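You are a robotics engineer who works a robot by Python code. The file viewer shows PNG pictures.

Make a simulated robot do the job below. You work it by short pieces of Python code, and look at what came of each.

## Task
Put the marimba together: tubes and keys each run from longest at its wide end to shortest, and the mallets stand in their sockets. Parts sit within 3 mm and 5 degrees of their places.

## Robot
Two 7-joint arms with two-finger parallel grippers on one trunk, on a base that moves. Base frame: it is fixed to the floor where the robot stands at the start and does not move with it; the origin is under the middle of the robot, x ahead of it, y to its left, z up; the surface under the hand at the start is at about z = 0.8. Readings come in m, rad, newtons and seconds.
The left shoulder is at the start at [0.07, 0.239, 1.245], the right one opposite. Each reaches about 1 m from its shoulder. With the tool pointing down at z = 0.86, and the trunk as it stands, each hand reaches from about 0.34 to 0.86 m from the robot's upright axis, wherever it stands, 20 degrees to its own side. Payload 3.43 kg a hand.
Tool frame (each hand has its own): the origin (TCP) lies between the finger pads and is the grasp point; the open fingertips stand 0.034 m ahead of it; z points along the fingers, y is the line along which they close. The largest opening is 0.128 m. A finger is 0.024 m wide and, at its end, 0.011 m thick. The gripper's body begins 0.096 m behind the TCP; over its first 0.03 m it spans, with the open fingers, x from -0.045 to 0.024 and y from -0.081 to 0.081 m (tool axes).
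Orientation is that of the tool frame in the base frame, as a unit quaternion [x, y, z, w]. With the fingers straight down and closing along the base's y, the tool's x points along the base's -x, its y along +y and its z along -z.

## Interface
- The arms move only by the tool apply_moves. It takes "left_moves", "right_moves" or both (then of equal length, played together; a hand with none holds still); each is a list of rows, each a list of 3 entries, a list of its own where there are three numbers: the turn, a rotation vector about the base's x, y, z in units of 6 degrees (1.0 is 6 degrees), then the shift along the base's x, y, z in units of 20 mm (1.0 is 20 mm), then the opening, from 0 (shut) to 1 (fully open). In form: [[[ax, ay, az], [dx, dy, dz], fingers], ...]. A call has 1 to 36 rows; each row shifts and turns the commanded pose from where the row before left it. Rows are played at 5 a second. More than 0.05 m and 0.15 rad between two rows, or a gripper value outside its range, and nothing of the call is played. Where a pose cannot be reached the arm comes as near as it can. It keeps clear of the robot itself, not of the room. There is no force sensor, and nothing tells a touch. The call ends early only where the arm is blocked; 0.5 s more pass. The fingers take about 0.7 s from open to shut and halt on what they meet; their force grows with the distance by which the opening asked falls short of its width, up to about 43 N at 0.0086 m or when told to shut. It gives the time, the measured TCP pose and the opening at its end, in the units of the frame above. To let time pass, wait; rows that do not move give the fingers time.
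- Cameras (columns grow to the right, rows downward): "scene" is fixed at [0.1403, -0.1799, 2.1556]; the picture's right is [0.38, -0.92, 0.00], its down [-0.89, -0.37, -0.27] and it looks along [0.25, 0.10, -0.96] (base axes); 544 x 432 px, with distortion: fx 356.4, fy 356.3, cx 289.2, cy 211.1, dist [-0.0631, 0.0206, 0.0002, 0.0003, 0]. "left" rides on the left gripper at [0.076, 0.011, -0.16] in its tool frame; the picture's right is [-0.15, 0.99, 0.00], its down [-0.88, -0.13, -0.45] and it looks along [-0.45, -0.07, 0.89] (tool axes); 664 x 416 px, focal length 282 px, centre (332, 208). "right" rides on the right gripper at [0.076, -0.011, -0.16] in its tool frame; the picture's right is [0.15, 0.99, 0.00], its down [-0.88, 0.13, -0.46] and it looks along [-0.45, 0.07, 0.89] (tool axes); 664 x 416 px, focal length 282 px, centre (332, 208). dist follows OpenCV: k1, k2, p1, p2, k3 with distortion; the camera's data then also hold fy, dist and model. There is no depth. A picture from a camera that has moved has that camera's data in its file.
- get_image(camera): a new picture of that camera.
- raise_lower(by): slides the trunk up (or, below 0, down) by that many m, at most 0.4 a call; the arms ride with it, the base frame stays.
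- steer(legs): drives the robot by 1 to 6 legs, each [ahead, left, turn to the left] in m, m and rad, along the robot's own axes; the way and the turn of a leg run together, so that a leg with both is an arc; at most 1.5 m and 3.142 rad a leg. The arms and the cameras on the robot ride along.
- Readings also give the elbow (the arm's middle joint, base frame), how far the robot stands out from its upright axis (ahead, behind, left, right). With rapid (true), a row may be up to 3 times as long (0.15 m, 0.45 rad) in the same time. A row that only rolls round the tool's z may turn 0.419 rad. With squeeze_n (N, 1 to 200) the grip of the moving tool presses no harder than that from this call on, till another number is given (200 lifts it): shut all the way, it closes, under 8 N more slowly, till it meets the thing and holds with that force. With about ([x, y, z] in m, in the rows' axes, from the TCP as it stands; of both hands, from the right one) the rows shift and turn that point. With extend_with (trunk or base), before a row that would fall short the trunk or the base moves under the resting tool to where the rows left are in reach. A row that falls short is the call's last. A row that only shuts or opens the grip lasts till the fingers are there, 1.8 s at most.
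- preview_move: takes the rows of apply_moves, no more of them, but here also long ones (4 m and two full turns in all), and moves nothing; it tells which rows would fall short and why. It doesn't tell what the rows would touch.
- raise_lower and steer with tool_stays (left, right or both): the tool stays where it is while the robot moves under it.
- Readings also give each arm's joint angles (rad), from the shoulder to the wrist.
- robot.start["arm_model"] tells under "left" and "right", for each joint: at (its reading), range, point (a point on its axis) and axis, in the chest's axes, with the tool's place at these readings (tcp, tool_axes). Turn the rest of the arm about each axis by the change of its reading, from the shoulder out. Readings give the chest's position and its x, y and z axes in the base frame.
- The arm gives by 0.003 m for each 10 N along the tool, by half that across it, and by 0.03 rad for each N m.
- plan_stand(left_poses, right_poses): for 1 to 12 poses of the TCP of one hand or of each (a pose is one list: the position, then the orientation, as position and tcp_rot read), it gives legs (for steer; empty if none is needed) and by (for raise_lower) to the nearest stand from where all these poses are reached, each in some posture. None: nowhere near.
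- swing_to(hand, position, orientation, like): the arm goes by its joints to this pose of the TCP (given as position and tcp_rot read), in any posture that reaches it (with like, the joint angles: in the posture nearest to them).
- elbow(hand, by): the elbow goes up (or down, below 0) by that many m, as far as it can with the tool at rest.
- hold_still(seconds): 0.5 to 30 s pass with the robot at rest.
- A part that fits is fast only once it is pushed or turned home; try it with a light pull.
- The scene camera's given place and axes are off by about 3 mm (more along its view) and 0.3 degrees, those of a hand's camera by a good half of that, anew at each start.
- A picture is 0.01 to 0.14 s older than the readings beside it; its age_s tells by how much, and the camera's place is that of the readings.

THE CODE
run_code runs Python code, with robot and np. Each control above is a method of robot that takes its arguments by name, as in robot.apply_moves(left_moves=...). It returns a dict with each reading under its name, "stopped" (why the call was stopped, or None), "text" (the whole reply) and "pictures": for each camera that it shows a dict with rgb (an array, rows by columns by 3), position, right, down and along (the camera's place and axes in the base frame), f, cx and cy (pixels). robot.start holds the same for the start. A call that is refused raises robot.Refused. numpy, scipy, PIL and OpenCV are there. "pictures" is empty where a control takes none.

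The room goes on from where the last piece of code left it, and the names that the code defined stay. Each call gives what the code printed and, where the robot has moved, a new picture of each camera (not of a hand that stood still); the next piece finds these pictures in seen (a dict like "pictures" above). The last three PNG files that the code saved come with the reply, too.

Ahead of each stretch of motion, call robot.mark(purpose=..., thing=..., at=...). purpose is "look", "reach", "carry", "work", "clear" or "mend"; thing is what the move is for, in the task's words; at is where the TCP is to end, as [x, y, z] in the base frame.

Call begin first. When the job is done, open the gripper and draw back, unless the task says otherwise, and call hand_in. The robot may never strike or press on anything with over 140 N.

Request:
begin()

```text
The code runs in /workdir/runs/start0.
time_s: 0.0
left_position: [0.6761, 0.2766, 1.1681]
left_tcp_rot: [-0.001, 1.0, -0.001, 0.0]
left_grip_width: 0.128
left_joint angles: [1.766, 0.675, -1.45, 1.431, -1.452, 1.827, -2.36]
left_elbow: [0.4182, 0.4836, 1.3156]
right_position: [0.4514, -0.2642, 1.1123]
right_tcp_rot: [0.0, 1.0, -0.001, -0.001]
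right_grip_width: 0.1282
right_joint angles: [1.358, 0.887, -0.941, 2.271, -1.37, 2.009, -1.756]
right_elbow: [0.3601, -0.5566, 1.2014]
trunk travel left (down, up): [-0.725, 0.215]
robot x, y, heading: [0.0019, 0.0018, -0.001]
stands out: [0.731, 0.299, 0.56, 0.637]
chest position: [0.0052, 0.0005, 1.2445]
chest axes: [[1.0, 0.0, -0.0042], [0.0, 1.0, 0.0002], [0.0042, -0.0002, 1.0]]
at 0 s; pictures: scene, right, left
```

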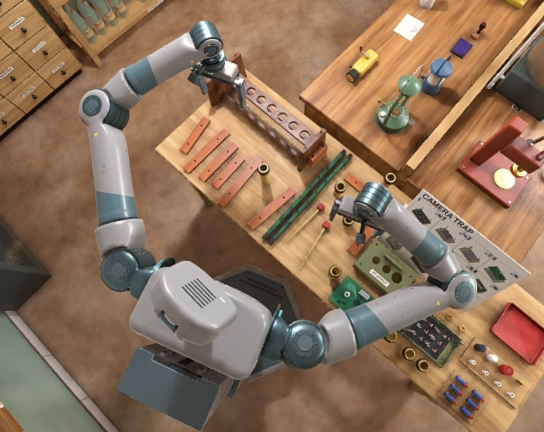

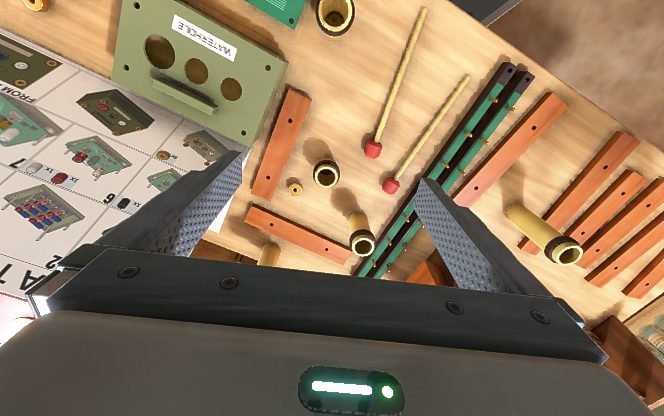

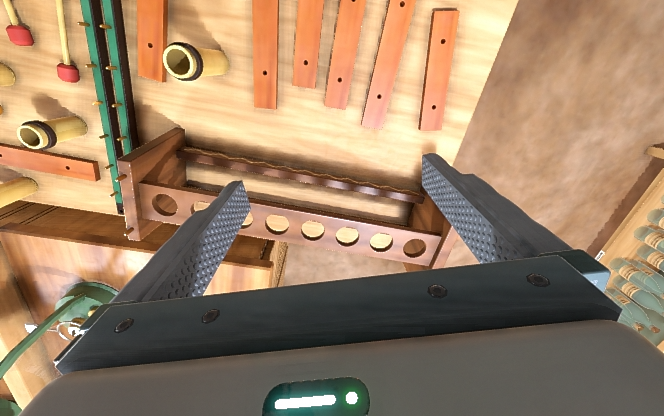

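```python
from PIL import Image
import cv2, json
S=robot.start
print(S.keys())
for k,v in S['pictures'].items():
    print(k,{a:(b if a!='rgb' else b.shape) for a,b in v.items()})
print(S['arm_model'])
print(S['text'])
def save(img,name,box=None,s=3):
    if box: img=img[box[1]:box[3],box[0]:box[2]]
    im=cv2.resize(img,None,fx=s,fy=s,interpolation=cv2.INTER_CUBIC)
    Image.fromarray(im).save(name)
P0=S['pictures']
save(P0['scene']['rgb'],'a.png',(140,40,480,400),4)
save(P0['left']['rgb'],'b.png',None,2.5)
save(P0['right']['rgb'],'c.png',None,2.5)
```

```text
dict_keys(['stopped', 'text', 'time_s', 'left_position', 'left_tcp_rot', 'left_grip_width', 'left_joint angles', 'left_elbow', 'right_position', 'right_tcp_rot', 'right_grip_width', 'right_joint angles', 'right_elbow', 'trunk travel left (down, up)', 'robot x, y, heading', 'stands out', 'chest position', 'chest axes', 'pictures', 'arm_model'])
scene {'position': array([ 0.1403, -0.1799,  2.1556]), 'right': array([ 0.3838, -0.9234,  0.    ]), 'down': array([-0.8891, -0.3695, -0.27  ]), 'along': array([ 0.2493,  0.1036, -0.9629]), 'f': 356.4, 'cx': 289.2, 'cy': 211.1, 'fy': 356.3, 'dist': array([-0.0631,  0.0206,  0.0002,  0.0003,  0.    ]), 'model': 'radial', 'age_s': 0.107, 'rgb': (432, 544, 3)}
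right {'position': array([ 0.3747, -0.2755,  1.2729]), 'right': array([-1.465e-01,  9.892e-01, -5.000e-04]), 'down': array([0.8815, 0.1308, 0.4537]), 'along': array([ 0.4489,  0.066 , -0.8912]), 'f': 281.7, 'cx': 332.0, 'cy': 208.0, 'age_s': 0.035, 'rgb': (416, 664, 3)}
left {'position': array([0.602 , 0.2873, 1.3289]), 'right': array([ 1.458e-01,  9.893e-01, -3.000e-04]), 'down': array([ 0.8813, -0.1297,  0.4542]), 'along': array([ 0.4493, -0.0664, -0.8909]), 'f': 281.7, 'cx': 332.0, 'cy': 208.0, 'age_s': 0.046, 'rgb': (416, 664, 3)}
{'left': {'at': [1.76592, 0.67474, -1.45072, 1.43117, -1.45211, 1.82788, -2.35969], 'range': [[-1.15192, 2.96706], [-0.40143, 2.56563], [-2.56563, 2.56563], [0.03491, 2.51327], [-2.86234, 2.86234], [-2.00713, 2.00713], [-3.00197, 3.00197]], 'point': [[0.0648, 0.1635, 0.0006], [0.0648, 0.2397, 0.0006], [0.1631, 0.32, 0.0204], [0.4117, 0.482, 0.0746], [0.5076, 0.4324, 0.1065], [0.6644, 0.2766, 0.1658], [0.6648, 0.2766, 0.1109]], 'axis': [[0.0, -1.0, 0.0002], [-0.198, 0.0002, 0.9802], [-0.7654, -0.6248, -0.1545], [0.2699, -0.0937, -0.9583], [-0.685, 0.6807, -0.2595], [0.7039, 0.7103, 0.0052], [-0.0075, 0.0001, 1.0]], 'slides': [False, False, False, False, False, False, False], 'tcp': [0.6662, 0.2766, -0.0701], 'tool_axes': [[-1.0, -0.001, -0.0075], [-0.001, 1.0, -0.0001], [0.0075, -0.0001, -1.0]]}, 'right': {'at': [1.35734, 0.88645, -0.94091, 2.2712, -1.37043, 2.0094, -1.75563], 'range': [[-1.15192, 2.96706], [-0.40143, 2.56563], [-2.56563, 2.56563], [0.03491, 2.51327], [-2.86234, 2.86234], [-2.00713, 2.00713], [-3.00197, 3.00197]], 'point': [[0.0648, -0.1631, 0.0007], [0.0648, -0.2392, 0.0007], [0.1442, -0.3388, -0.0162], [0.3537, -0.5545, -0.0409], [0.4021, -0.4672, 0.011], [0.4395, -0.2635, 0.1084], [0.4399, -0.2635, 0.0534]], 'axis': [[0.0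, -1.0, 0.0002], [-0.2077, -0.0002, -0.9782], [0.6183, -0.7749, -0.1311], [-0.2786, -0.3722, 0.8854], [0.1634, 0.8901, 0.4255], [-0.9829, 0.1839, -0.0073], [0.0074, -0.0003, -1.0]], 'slides': [False, False, False, False, False, False, False], 'tcp': [0.4413, -0.2636, -0.1276], 'tool_axes': [[-1.0, 0.0001, -0.0074], [0.0001, 1.0, -0.0003], [0.0074, -0.0003, -1.0]]}}
time_s: 0.0
left_position: [0.6761, 0.2766, 1.1681]
left_tcp_rot: [-0.001, 1.0, -0.001, 0.0]
left_grip_width: 0.128
left_joint angles: [1.766, 0.675, -1.45, 1.431, -1.452, 1.827, -2.36]
left_elbow: [0.4182, 0.4836, 1.3156]
right_position: [0.4514, -0.2642, 1.1123]
right_tcp_rot: [0.0, 1.0, -0.001, -0.001]
right_grip_width: 0.1282
right_joint angles: [1.358, 0.887, -0.941, 2.271, -1.37, 2.009, -1.756]
right_elbow: [0.3601, -0.5566, 1.2014]
trunk travel left (down, up): [-0.725, 0.215]
robot x, y, heading: [0.0019, 0.0018, -0.001]
stands out: [0.731, 0.299, 0.56, 0.637]
chest position: [0.0052, 0.0005, 1.2445]
chest axes: [[1.0, 0.0, -0.0042], [0.0, 1.0, 0.0002], [0.0042, -0.0002, 1.0]]
at 0 s; pictures: a.png, b.png, c.png
```

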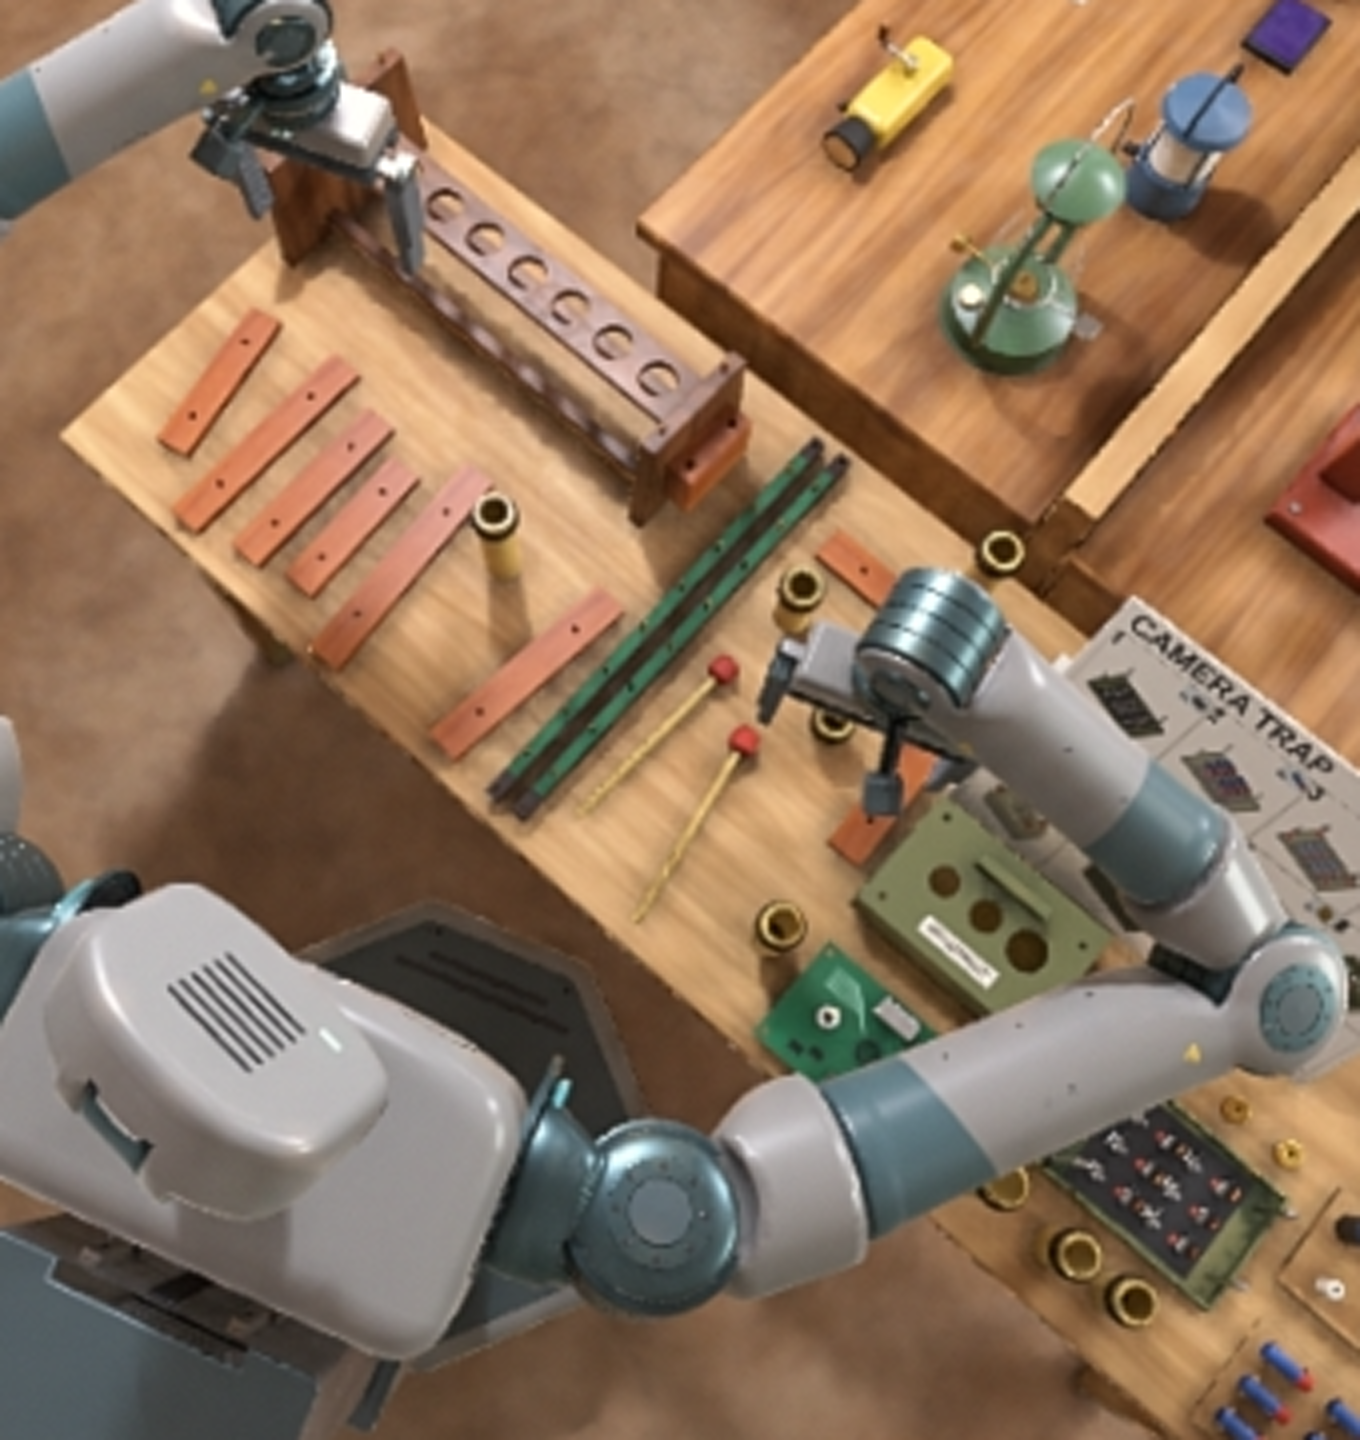

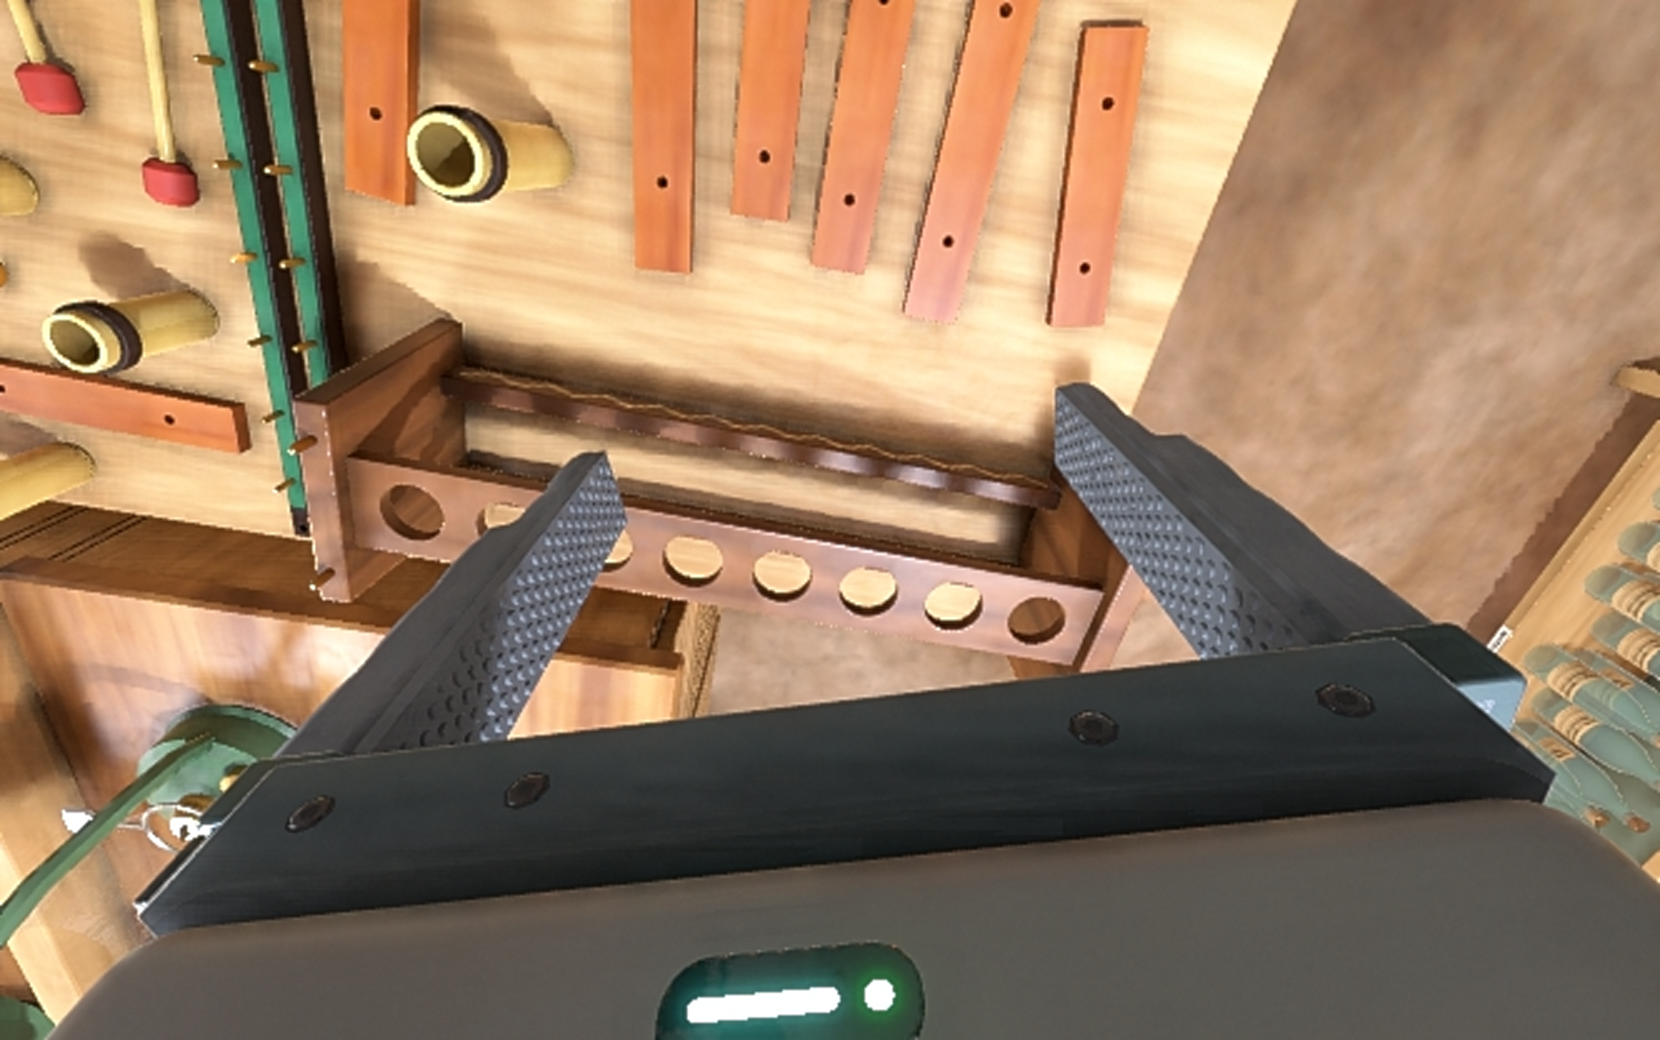

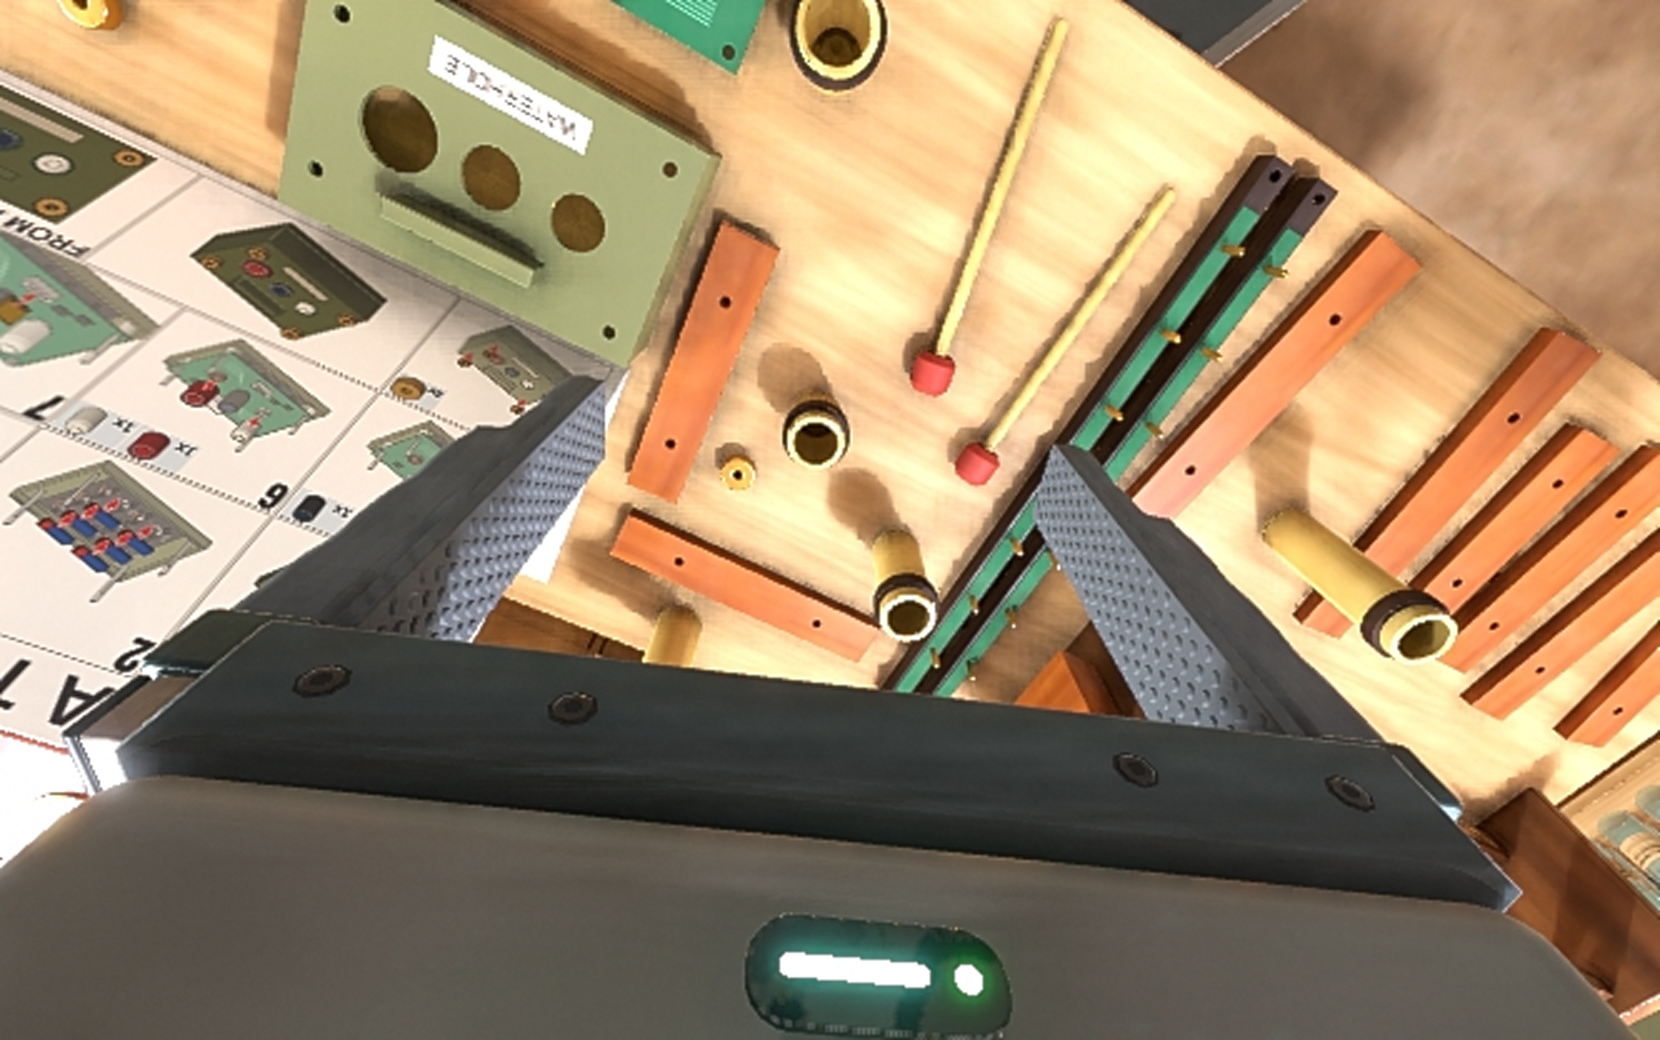

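```python
import time
from scipy.spatial.transform import Rotation as Rot
from scipy.optimize import least_squares
np.set_printoptions(precision=4,suppress=True,linewidth=150)
def camR(c): return np.array([c['right'],c['down'],c['along']])
def proj(c,P):
    P=np.asarray(P,float); q=(P-c['position'])@camR(c).T
    x=q[...,0]/q[...,2]; y=q[...,1]/q[...,2]
    if 'dist' in c and c['dist'] is not None:
        k1,k2,p1,p2,k3=c['dist']; r2=x*x+y*y; d=1+k1*r2+k2*r2*r2+k3*r2**3
        x,y=x*d+2*p1*x*y+p2*(r2+2*x*x), y*d+p1*(r2+2*y*y)+2*p2*x*y
    return np.stack([c['f']*x+c['cx'],c.get('fy',c['f'])*y+c['cy']],-1)
def ray(c,uv):
    u,v=uv; x=(u-c['cx'])/c['f']; y=(v-c['cy'])/c.get('fy',c['f'])
    if 'dist' in c and c['dist'] is not None:
        K=np.array([[c['f'],0,c['cx']],[0,c.get('fy',c['f']),c['cy']],[0,0,1]])
        x,y=cv2.undistortPoints(np.array([[[u,v]]],float),K,np.array(c['dist']))[0,0]
    d=np.array([x,y,1])@camR(c); return d/np.linalg.norm(d)
def onz(c,uv,z):
    d=ray(c,uv); return c['position']+d*(z-c['position'][2])/d[2]
def tri(obs):
    A=np.zeros((3,3));b=np.zeros(3)
    for c,uv in obs:
        d=ray(c,uv); M=np.eye(3)-np.outer(d,d); A+=M; b+=M@c['position']
    p=np.linalg.solve(A,b)
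    return p,[np.round(proj(c,p)-uv,1).tolist() for c,uv in obs]
def ortho(c,z,xr,yr,res=0.001,grid=0.05,name=None):
    # up = +x, left = +y
    xs=np.arange(xr[1],xr[0],-res); ys=np.arange(yr[1],yr[0],-res)
    X,Y=np.meshgrid(xs,ys,indexing='ij')
    uv=proj(c,np.stack([X,Y,np.full_like(X,z)],-1)).astype(np.float32)
    im=cv2.remap(c['rgb'],uv[...,0],uv[...,1],cv2.INTER_CUBIC)
    if grid:
        ov=im.copy()
        for x in np.arange(np.ceil(xr[0]/grid)*grid,xr[1],grid):
            r=int(round((xr[1]-x)/res)); cv2.line(ov,(0,r),(im.shape[1],r),(0,255,255),1); cv2.putText(im,'%.2f'%x,(2,r-2),0,0.45,(0,0,255),1);cv2.putText(ov,'%.2f'%x,(2,r-2),0,0.45,(0,0,255),1)
        for y in np.arange(np.ceil(yr[0]/grid)*grid,yr[1],grid):
            r=int(round((yr[1]-y)/res)); cv2.line(ov,(r,0),(r,im.shape[0]),(0,255,255),1); cv2.putText(im,'%.2f'%y,(r+2,12),0,0.45,(0,0,255),1);cv2.putText(ov,'%.2f'%y,(r+2,12),0,0.45,(0,0,255),1)
        im=cv2.addWeighted(im,0.7,ov,0.3,0)
    if name: Image.fromarray(im).save(name)
    return im
def crop(c,box,s,name,pts=None,ticks=True):
    img=c['rgb'][box[1]:box[3],box[0]:box[2]]
    im=cv2.resize(img,None,fx=s,fy=s,interpolation=cv2.INTER_CUBIC)
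    st=10 if s>=5 else 20
    if ticks:
        for u in range(-(-box[0]//st)*st,box[2],st):
            x=int((u-box[0]+.5)*s); cv2.line(im,(x,0),(x,8),(0,255,255),1); cv2.putText(im,str(u),(x-12,20),0,0.4,(0,255,255),1)
        for v in range(-(-box[1]//st)*st,box[3],st):
            y=int((v-box[1]+.5)*s); cv2.line(im,(0,y),(8,y),(0,255,255),1); cv2.putText(im,str(v),(10,y+4),0,0.4,(0,255,255),1)
    if pts is not None:
        for p in pts:
            u,v=p if len(p)==2 else proj(c,p)
            cv2.drawMarker(im,(int(round((u-box[0]+.5)*s-.5)),int(round((v-box[1]+.5)*s-.5))),(0,255,0),cv2.MARKER_CROSS,9,1)
    Image.fromarray(im).save(name)
    return im
sc,L0,R0=P0['scene'],P0['left'],P0['right']
ortho(sc,0.8,(0.0,0.95),(-0.95,0.6),0.001,0.1,'a.png')
crop(sc,(272,200,544,432),5,'b.png')
crop(sc,(180,40,360,200),7,'c.png')
```

```text
at 0 s; pictures: a.png, b.png, c.png
```

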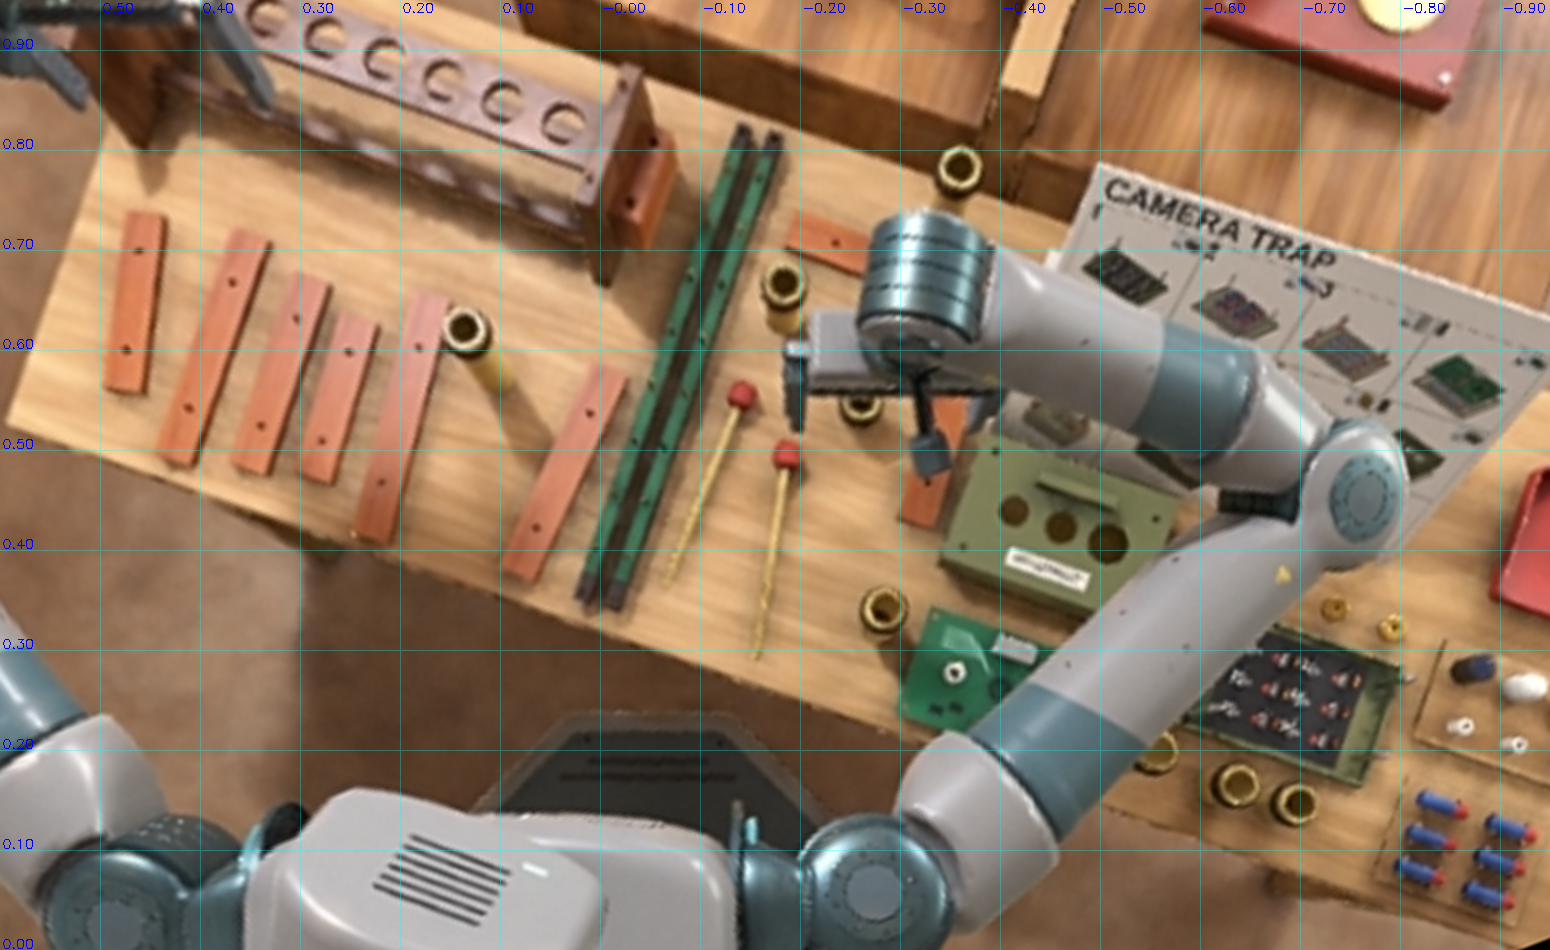

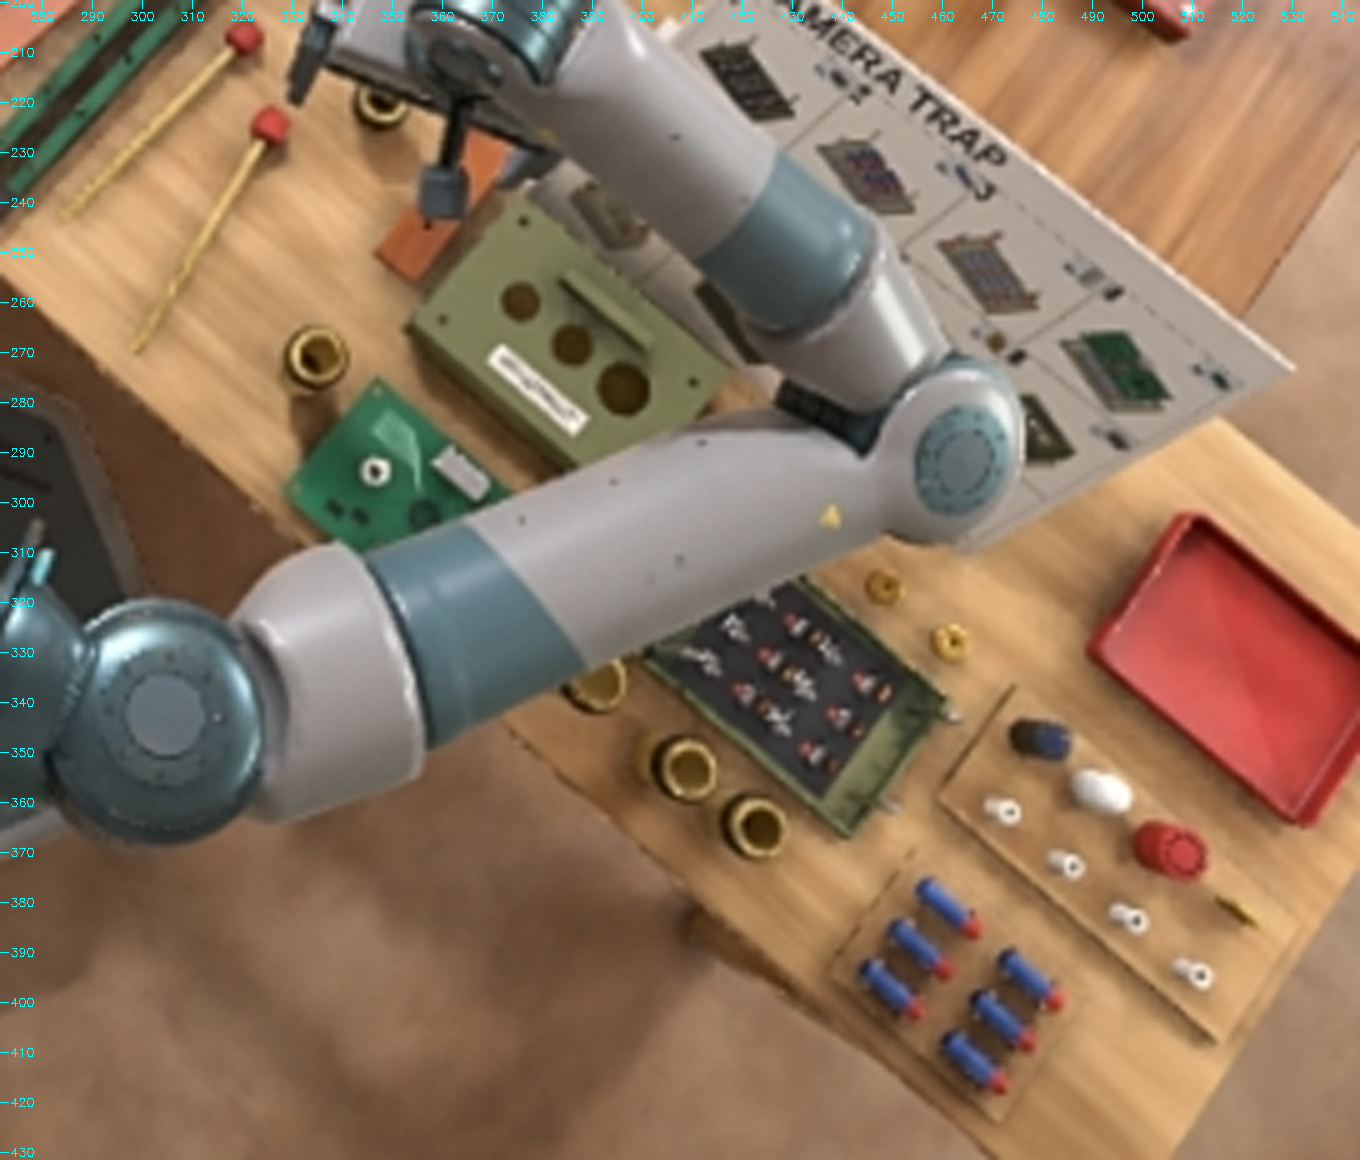

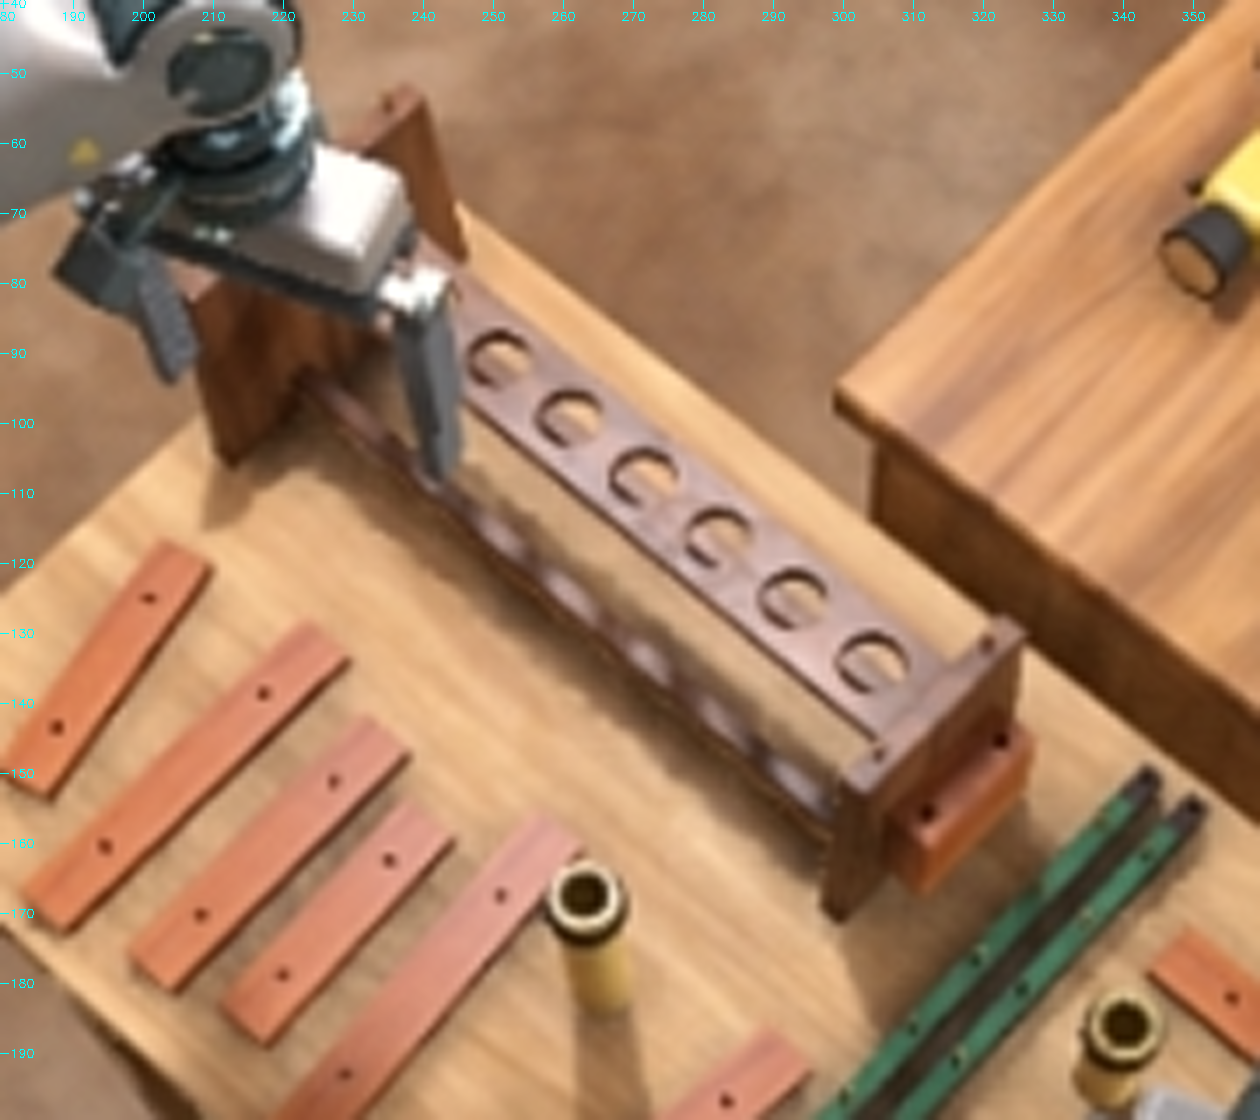

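```python
def dark(c,uv,r=3,sign=1):
    g=c['rgb'].astype(float)[...,0]
    u,v=uv
    for it in range(3):
        iu,iv=int(round(u)),int(round(v))
        w=g[max(iv-r,0):iv+r+1,max(iu-r,0):iu+r+1]
        bg=np.percentile(w,70 if sign>0 else 30); d=np.clip(sign*(bg-w),0,None); d=np.clip(d-0.25*d.max(),0,None)
        V,U=np.mgrid[max(iv-r,0):max(iv-r,0)+w.shape[0],max(iu-r,0):max(iu-r,0)+w.shape[1]]
        u,v=(d*U).sum()/d.sum(),(d*V).sum()/d.sum()
    return np.array([u,v])
c7=lambda x,y:np.array([180+x/7-.5+.07,40+y/7-.5+.07])
h=lambda x,y:np.array([x/2.5-.3,y/2.5-.3])
a4=lambda x,y:np.array([140+x/4-.375,40+y/4-.375])
KH={'A':[dict(s=a4(244,341),l=h(1084,268),r=h(1617,711)),dict(s=a4(192,414),l=h(1107,103))],
'B':[dict(s=a4(310,396),l=h(947,241),r=h(1540,670)),dict(s=a4(219,483),l=h(1005,10))],
'C':[dict(s=a4(350,445),l=h(849,199),r=h(1494,626)),dict(s=a4(274,522),r=h(1620,514))],
'D':[dict(s=a4(382,491),l=h(764,156),r=h(1457,582)),dict(s=a4(321,557),r=h(1558,483))],
'E':[dict(s=a4(446,511),l=h(662,182)),dict(s=a4(357,613),r=h(1513,418))],
'F':[dict(s=a4(574,629),l=h(375,113),r=h(1189,470)),dict(s=a4(479,711),r=h(1334,320))],
'G':[dict(s=a4(864,570),l=h(168,420),r=h(817,623)),dict(r=h(679,561))],
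'H':[dict(r=h(670,443)),dict(r=h(725,301))]}
C={'s':sc,'l':L0,'r':R0}
for k,hs in KH.items():
    for o in hs:
        obs=[(C[a],dark(C[a],uv,2 if a=='s' else 4)) for a,uv in o.items()]
        if len(obs)>1: print(k,*tri(obs))
        print('    ',[onz(c,uv,0.81)[:2] for c,uv in obs])
```

```text
A [0.6935 0.4557 0.8074] [[0.2, 0.7], [1.2, -0.2], [-0.3, 1.0]]
     [array([0.695 , 0.4568]), array([0.6931, 0.4529]), array([0.6891, 0.4504])]
A [0.5946 0.4644 0.8171] [[0.3, 0.1], [0.7, -0.4]]
     [array([0.5968, 0.469 ]), array([0.5949, 0.4657])]
B [0.662  0.3617 0.8088] [[0.3, 0.7], [1.1, -0.2], [-0.1, 1.2]]
     [array([0.6641, 0.3637]), array([0.662 , 0.3596]), array([0.6584, 0.3583])]
B [0.5372 0.4026 0.8175] [[0.3, 0.0], [0.8, -0.6]]
     [array([0.539 , 0.4071]), array([0.5368, 0.4032])]
C [0.6259 0.2978 0.8096] [[0.3, 0.7], [1.0, -0.3], [0.1, 1.1]]
     [array([0.6278, 0.3001]), array([0.6261, 0.296 ]), array([0.6233, 0.2955])]
C [0.5203 0.3364 0.8064] [[-0.2, 0.5], [-0.5, 1.2]]
     [array([0.5217, 0.3352]), array([0.5168, 0.3309])]
D [0.5925 0.246  0.8102] [[0.2, 0.7], [0.8, -0.2], [0.1, 1.2]]
     [array([0.5948, 0.2481]), array([0.5926, 0.2446]), array([0.5901, 0.2445])]
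D [0.5054 0.2767 0.8051] [[-0.2, 0.6], [-0.5, 1.2]]
     [array([0.5064, 0.2753]), array([0.5016, 0.2703])]
E [0.5973 0.1765 0.8175] [[0.1, -0.0], [0.1, -0.3]]
     [array([0.5995, 0.1787]), array([0.5976, 0.1746])]
E [0.4641 0.2174 0.8041] [[-0.2, 0.6], [-0.4, 1.3]]
     [array([0.465 , 0.2159]), array([0.4608, 0.2104])]
F [0.532  0.0062 0.8123] [[0.5, 0.6], [0.8, -0.7], [0.5, 1.4]]
     [array([0.5341, 0.0091]), array([0.5324, 0.0032]), array([0.5305, 0.0057])]
F [0.4191 0.0626 0.8051] [[-0.1, 0.6], [-0.2, 1.4]]
     [array([0.4202, 0.0623]), array([0.4164, 0.0582])]
G [ 0.7007 -0.2376  0.8134] [[0.6, 0.4], [0.7, -0.8], [0.7, 1.2]]
     [array([ 0.7028, -0.2351]), array([ 0.7026, -0.2433]), array([ 0.7003, -0.2392])]
     [array([ 0.6589, -0.3507])]
     [array([ 0.5644, -0.3611])]
     [array([ 0.4629, -0.3308])]
at 0 s; pictures: none, as the robot has not moved
```

```python
crop(L0,(60,110,260,260),7,'a.png')
crop(L0,(260,130,480,290),6,'b.png')
crop(R0,(340,40,560,290),5,'c.png')
```

```text
at 0 s; pictures: a.png, b.png, c.png
```

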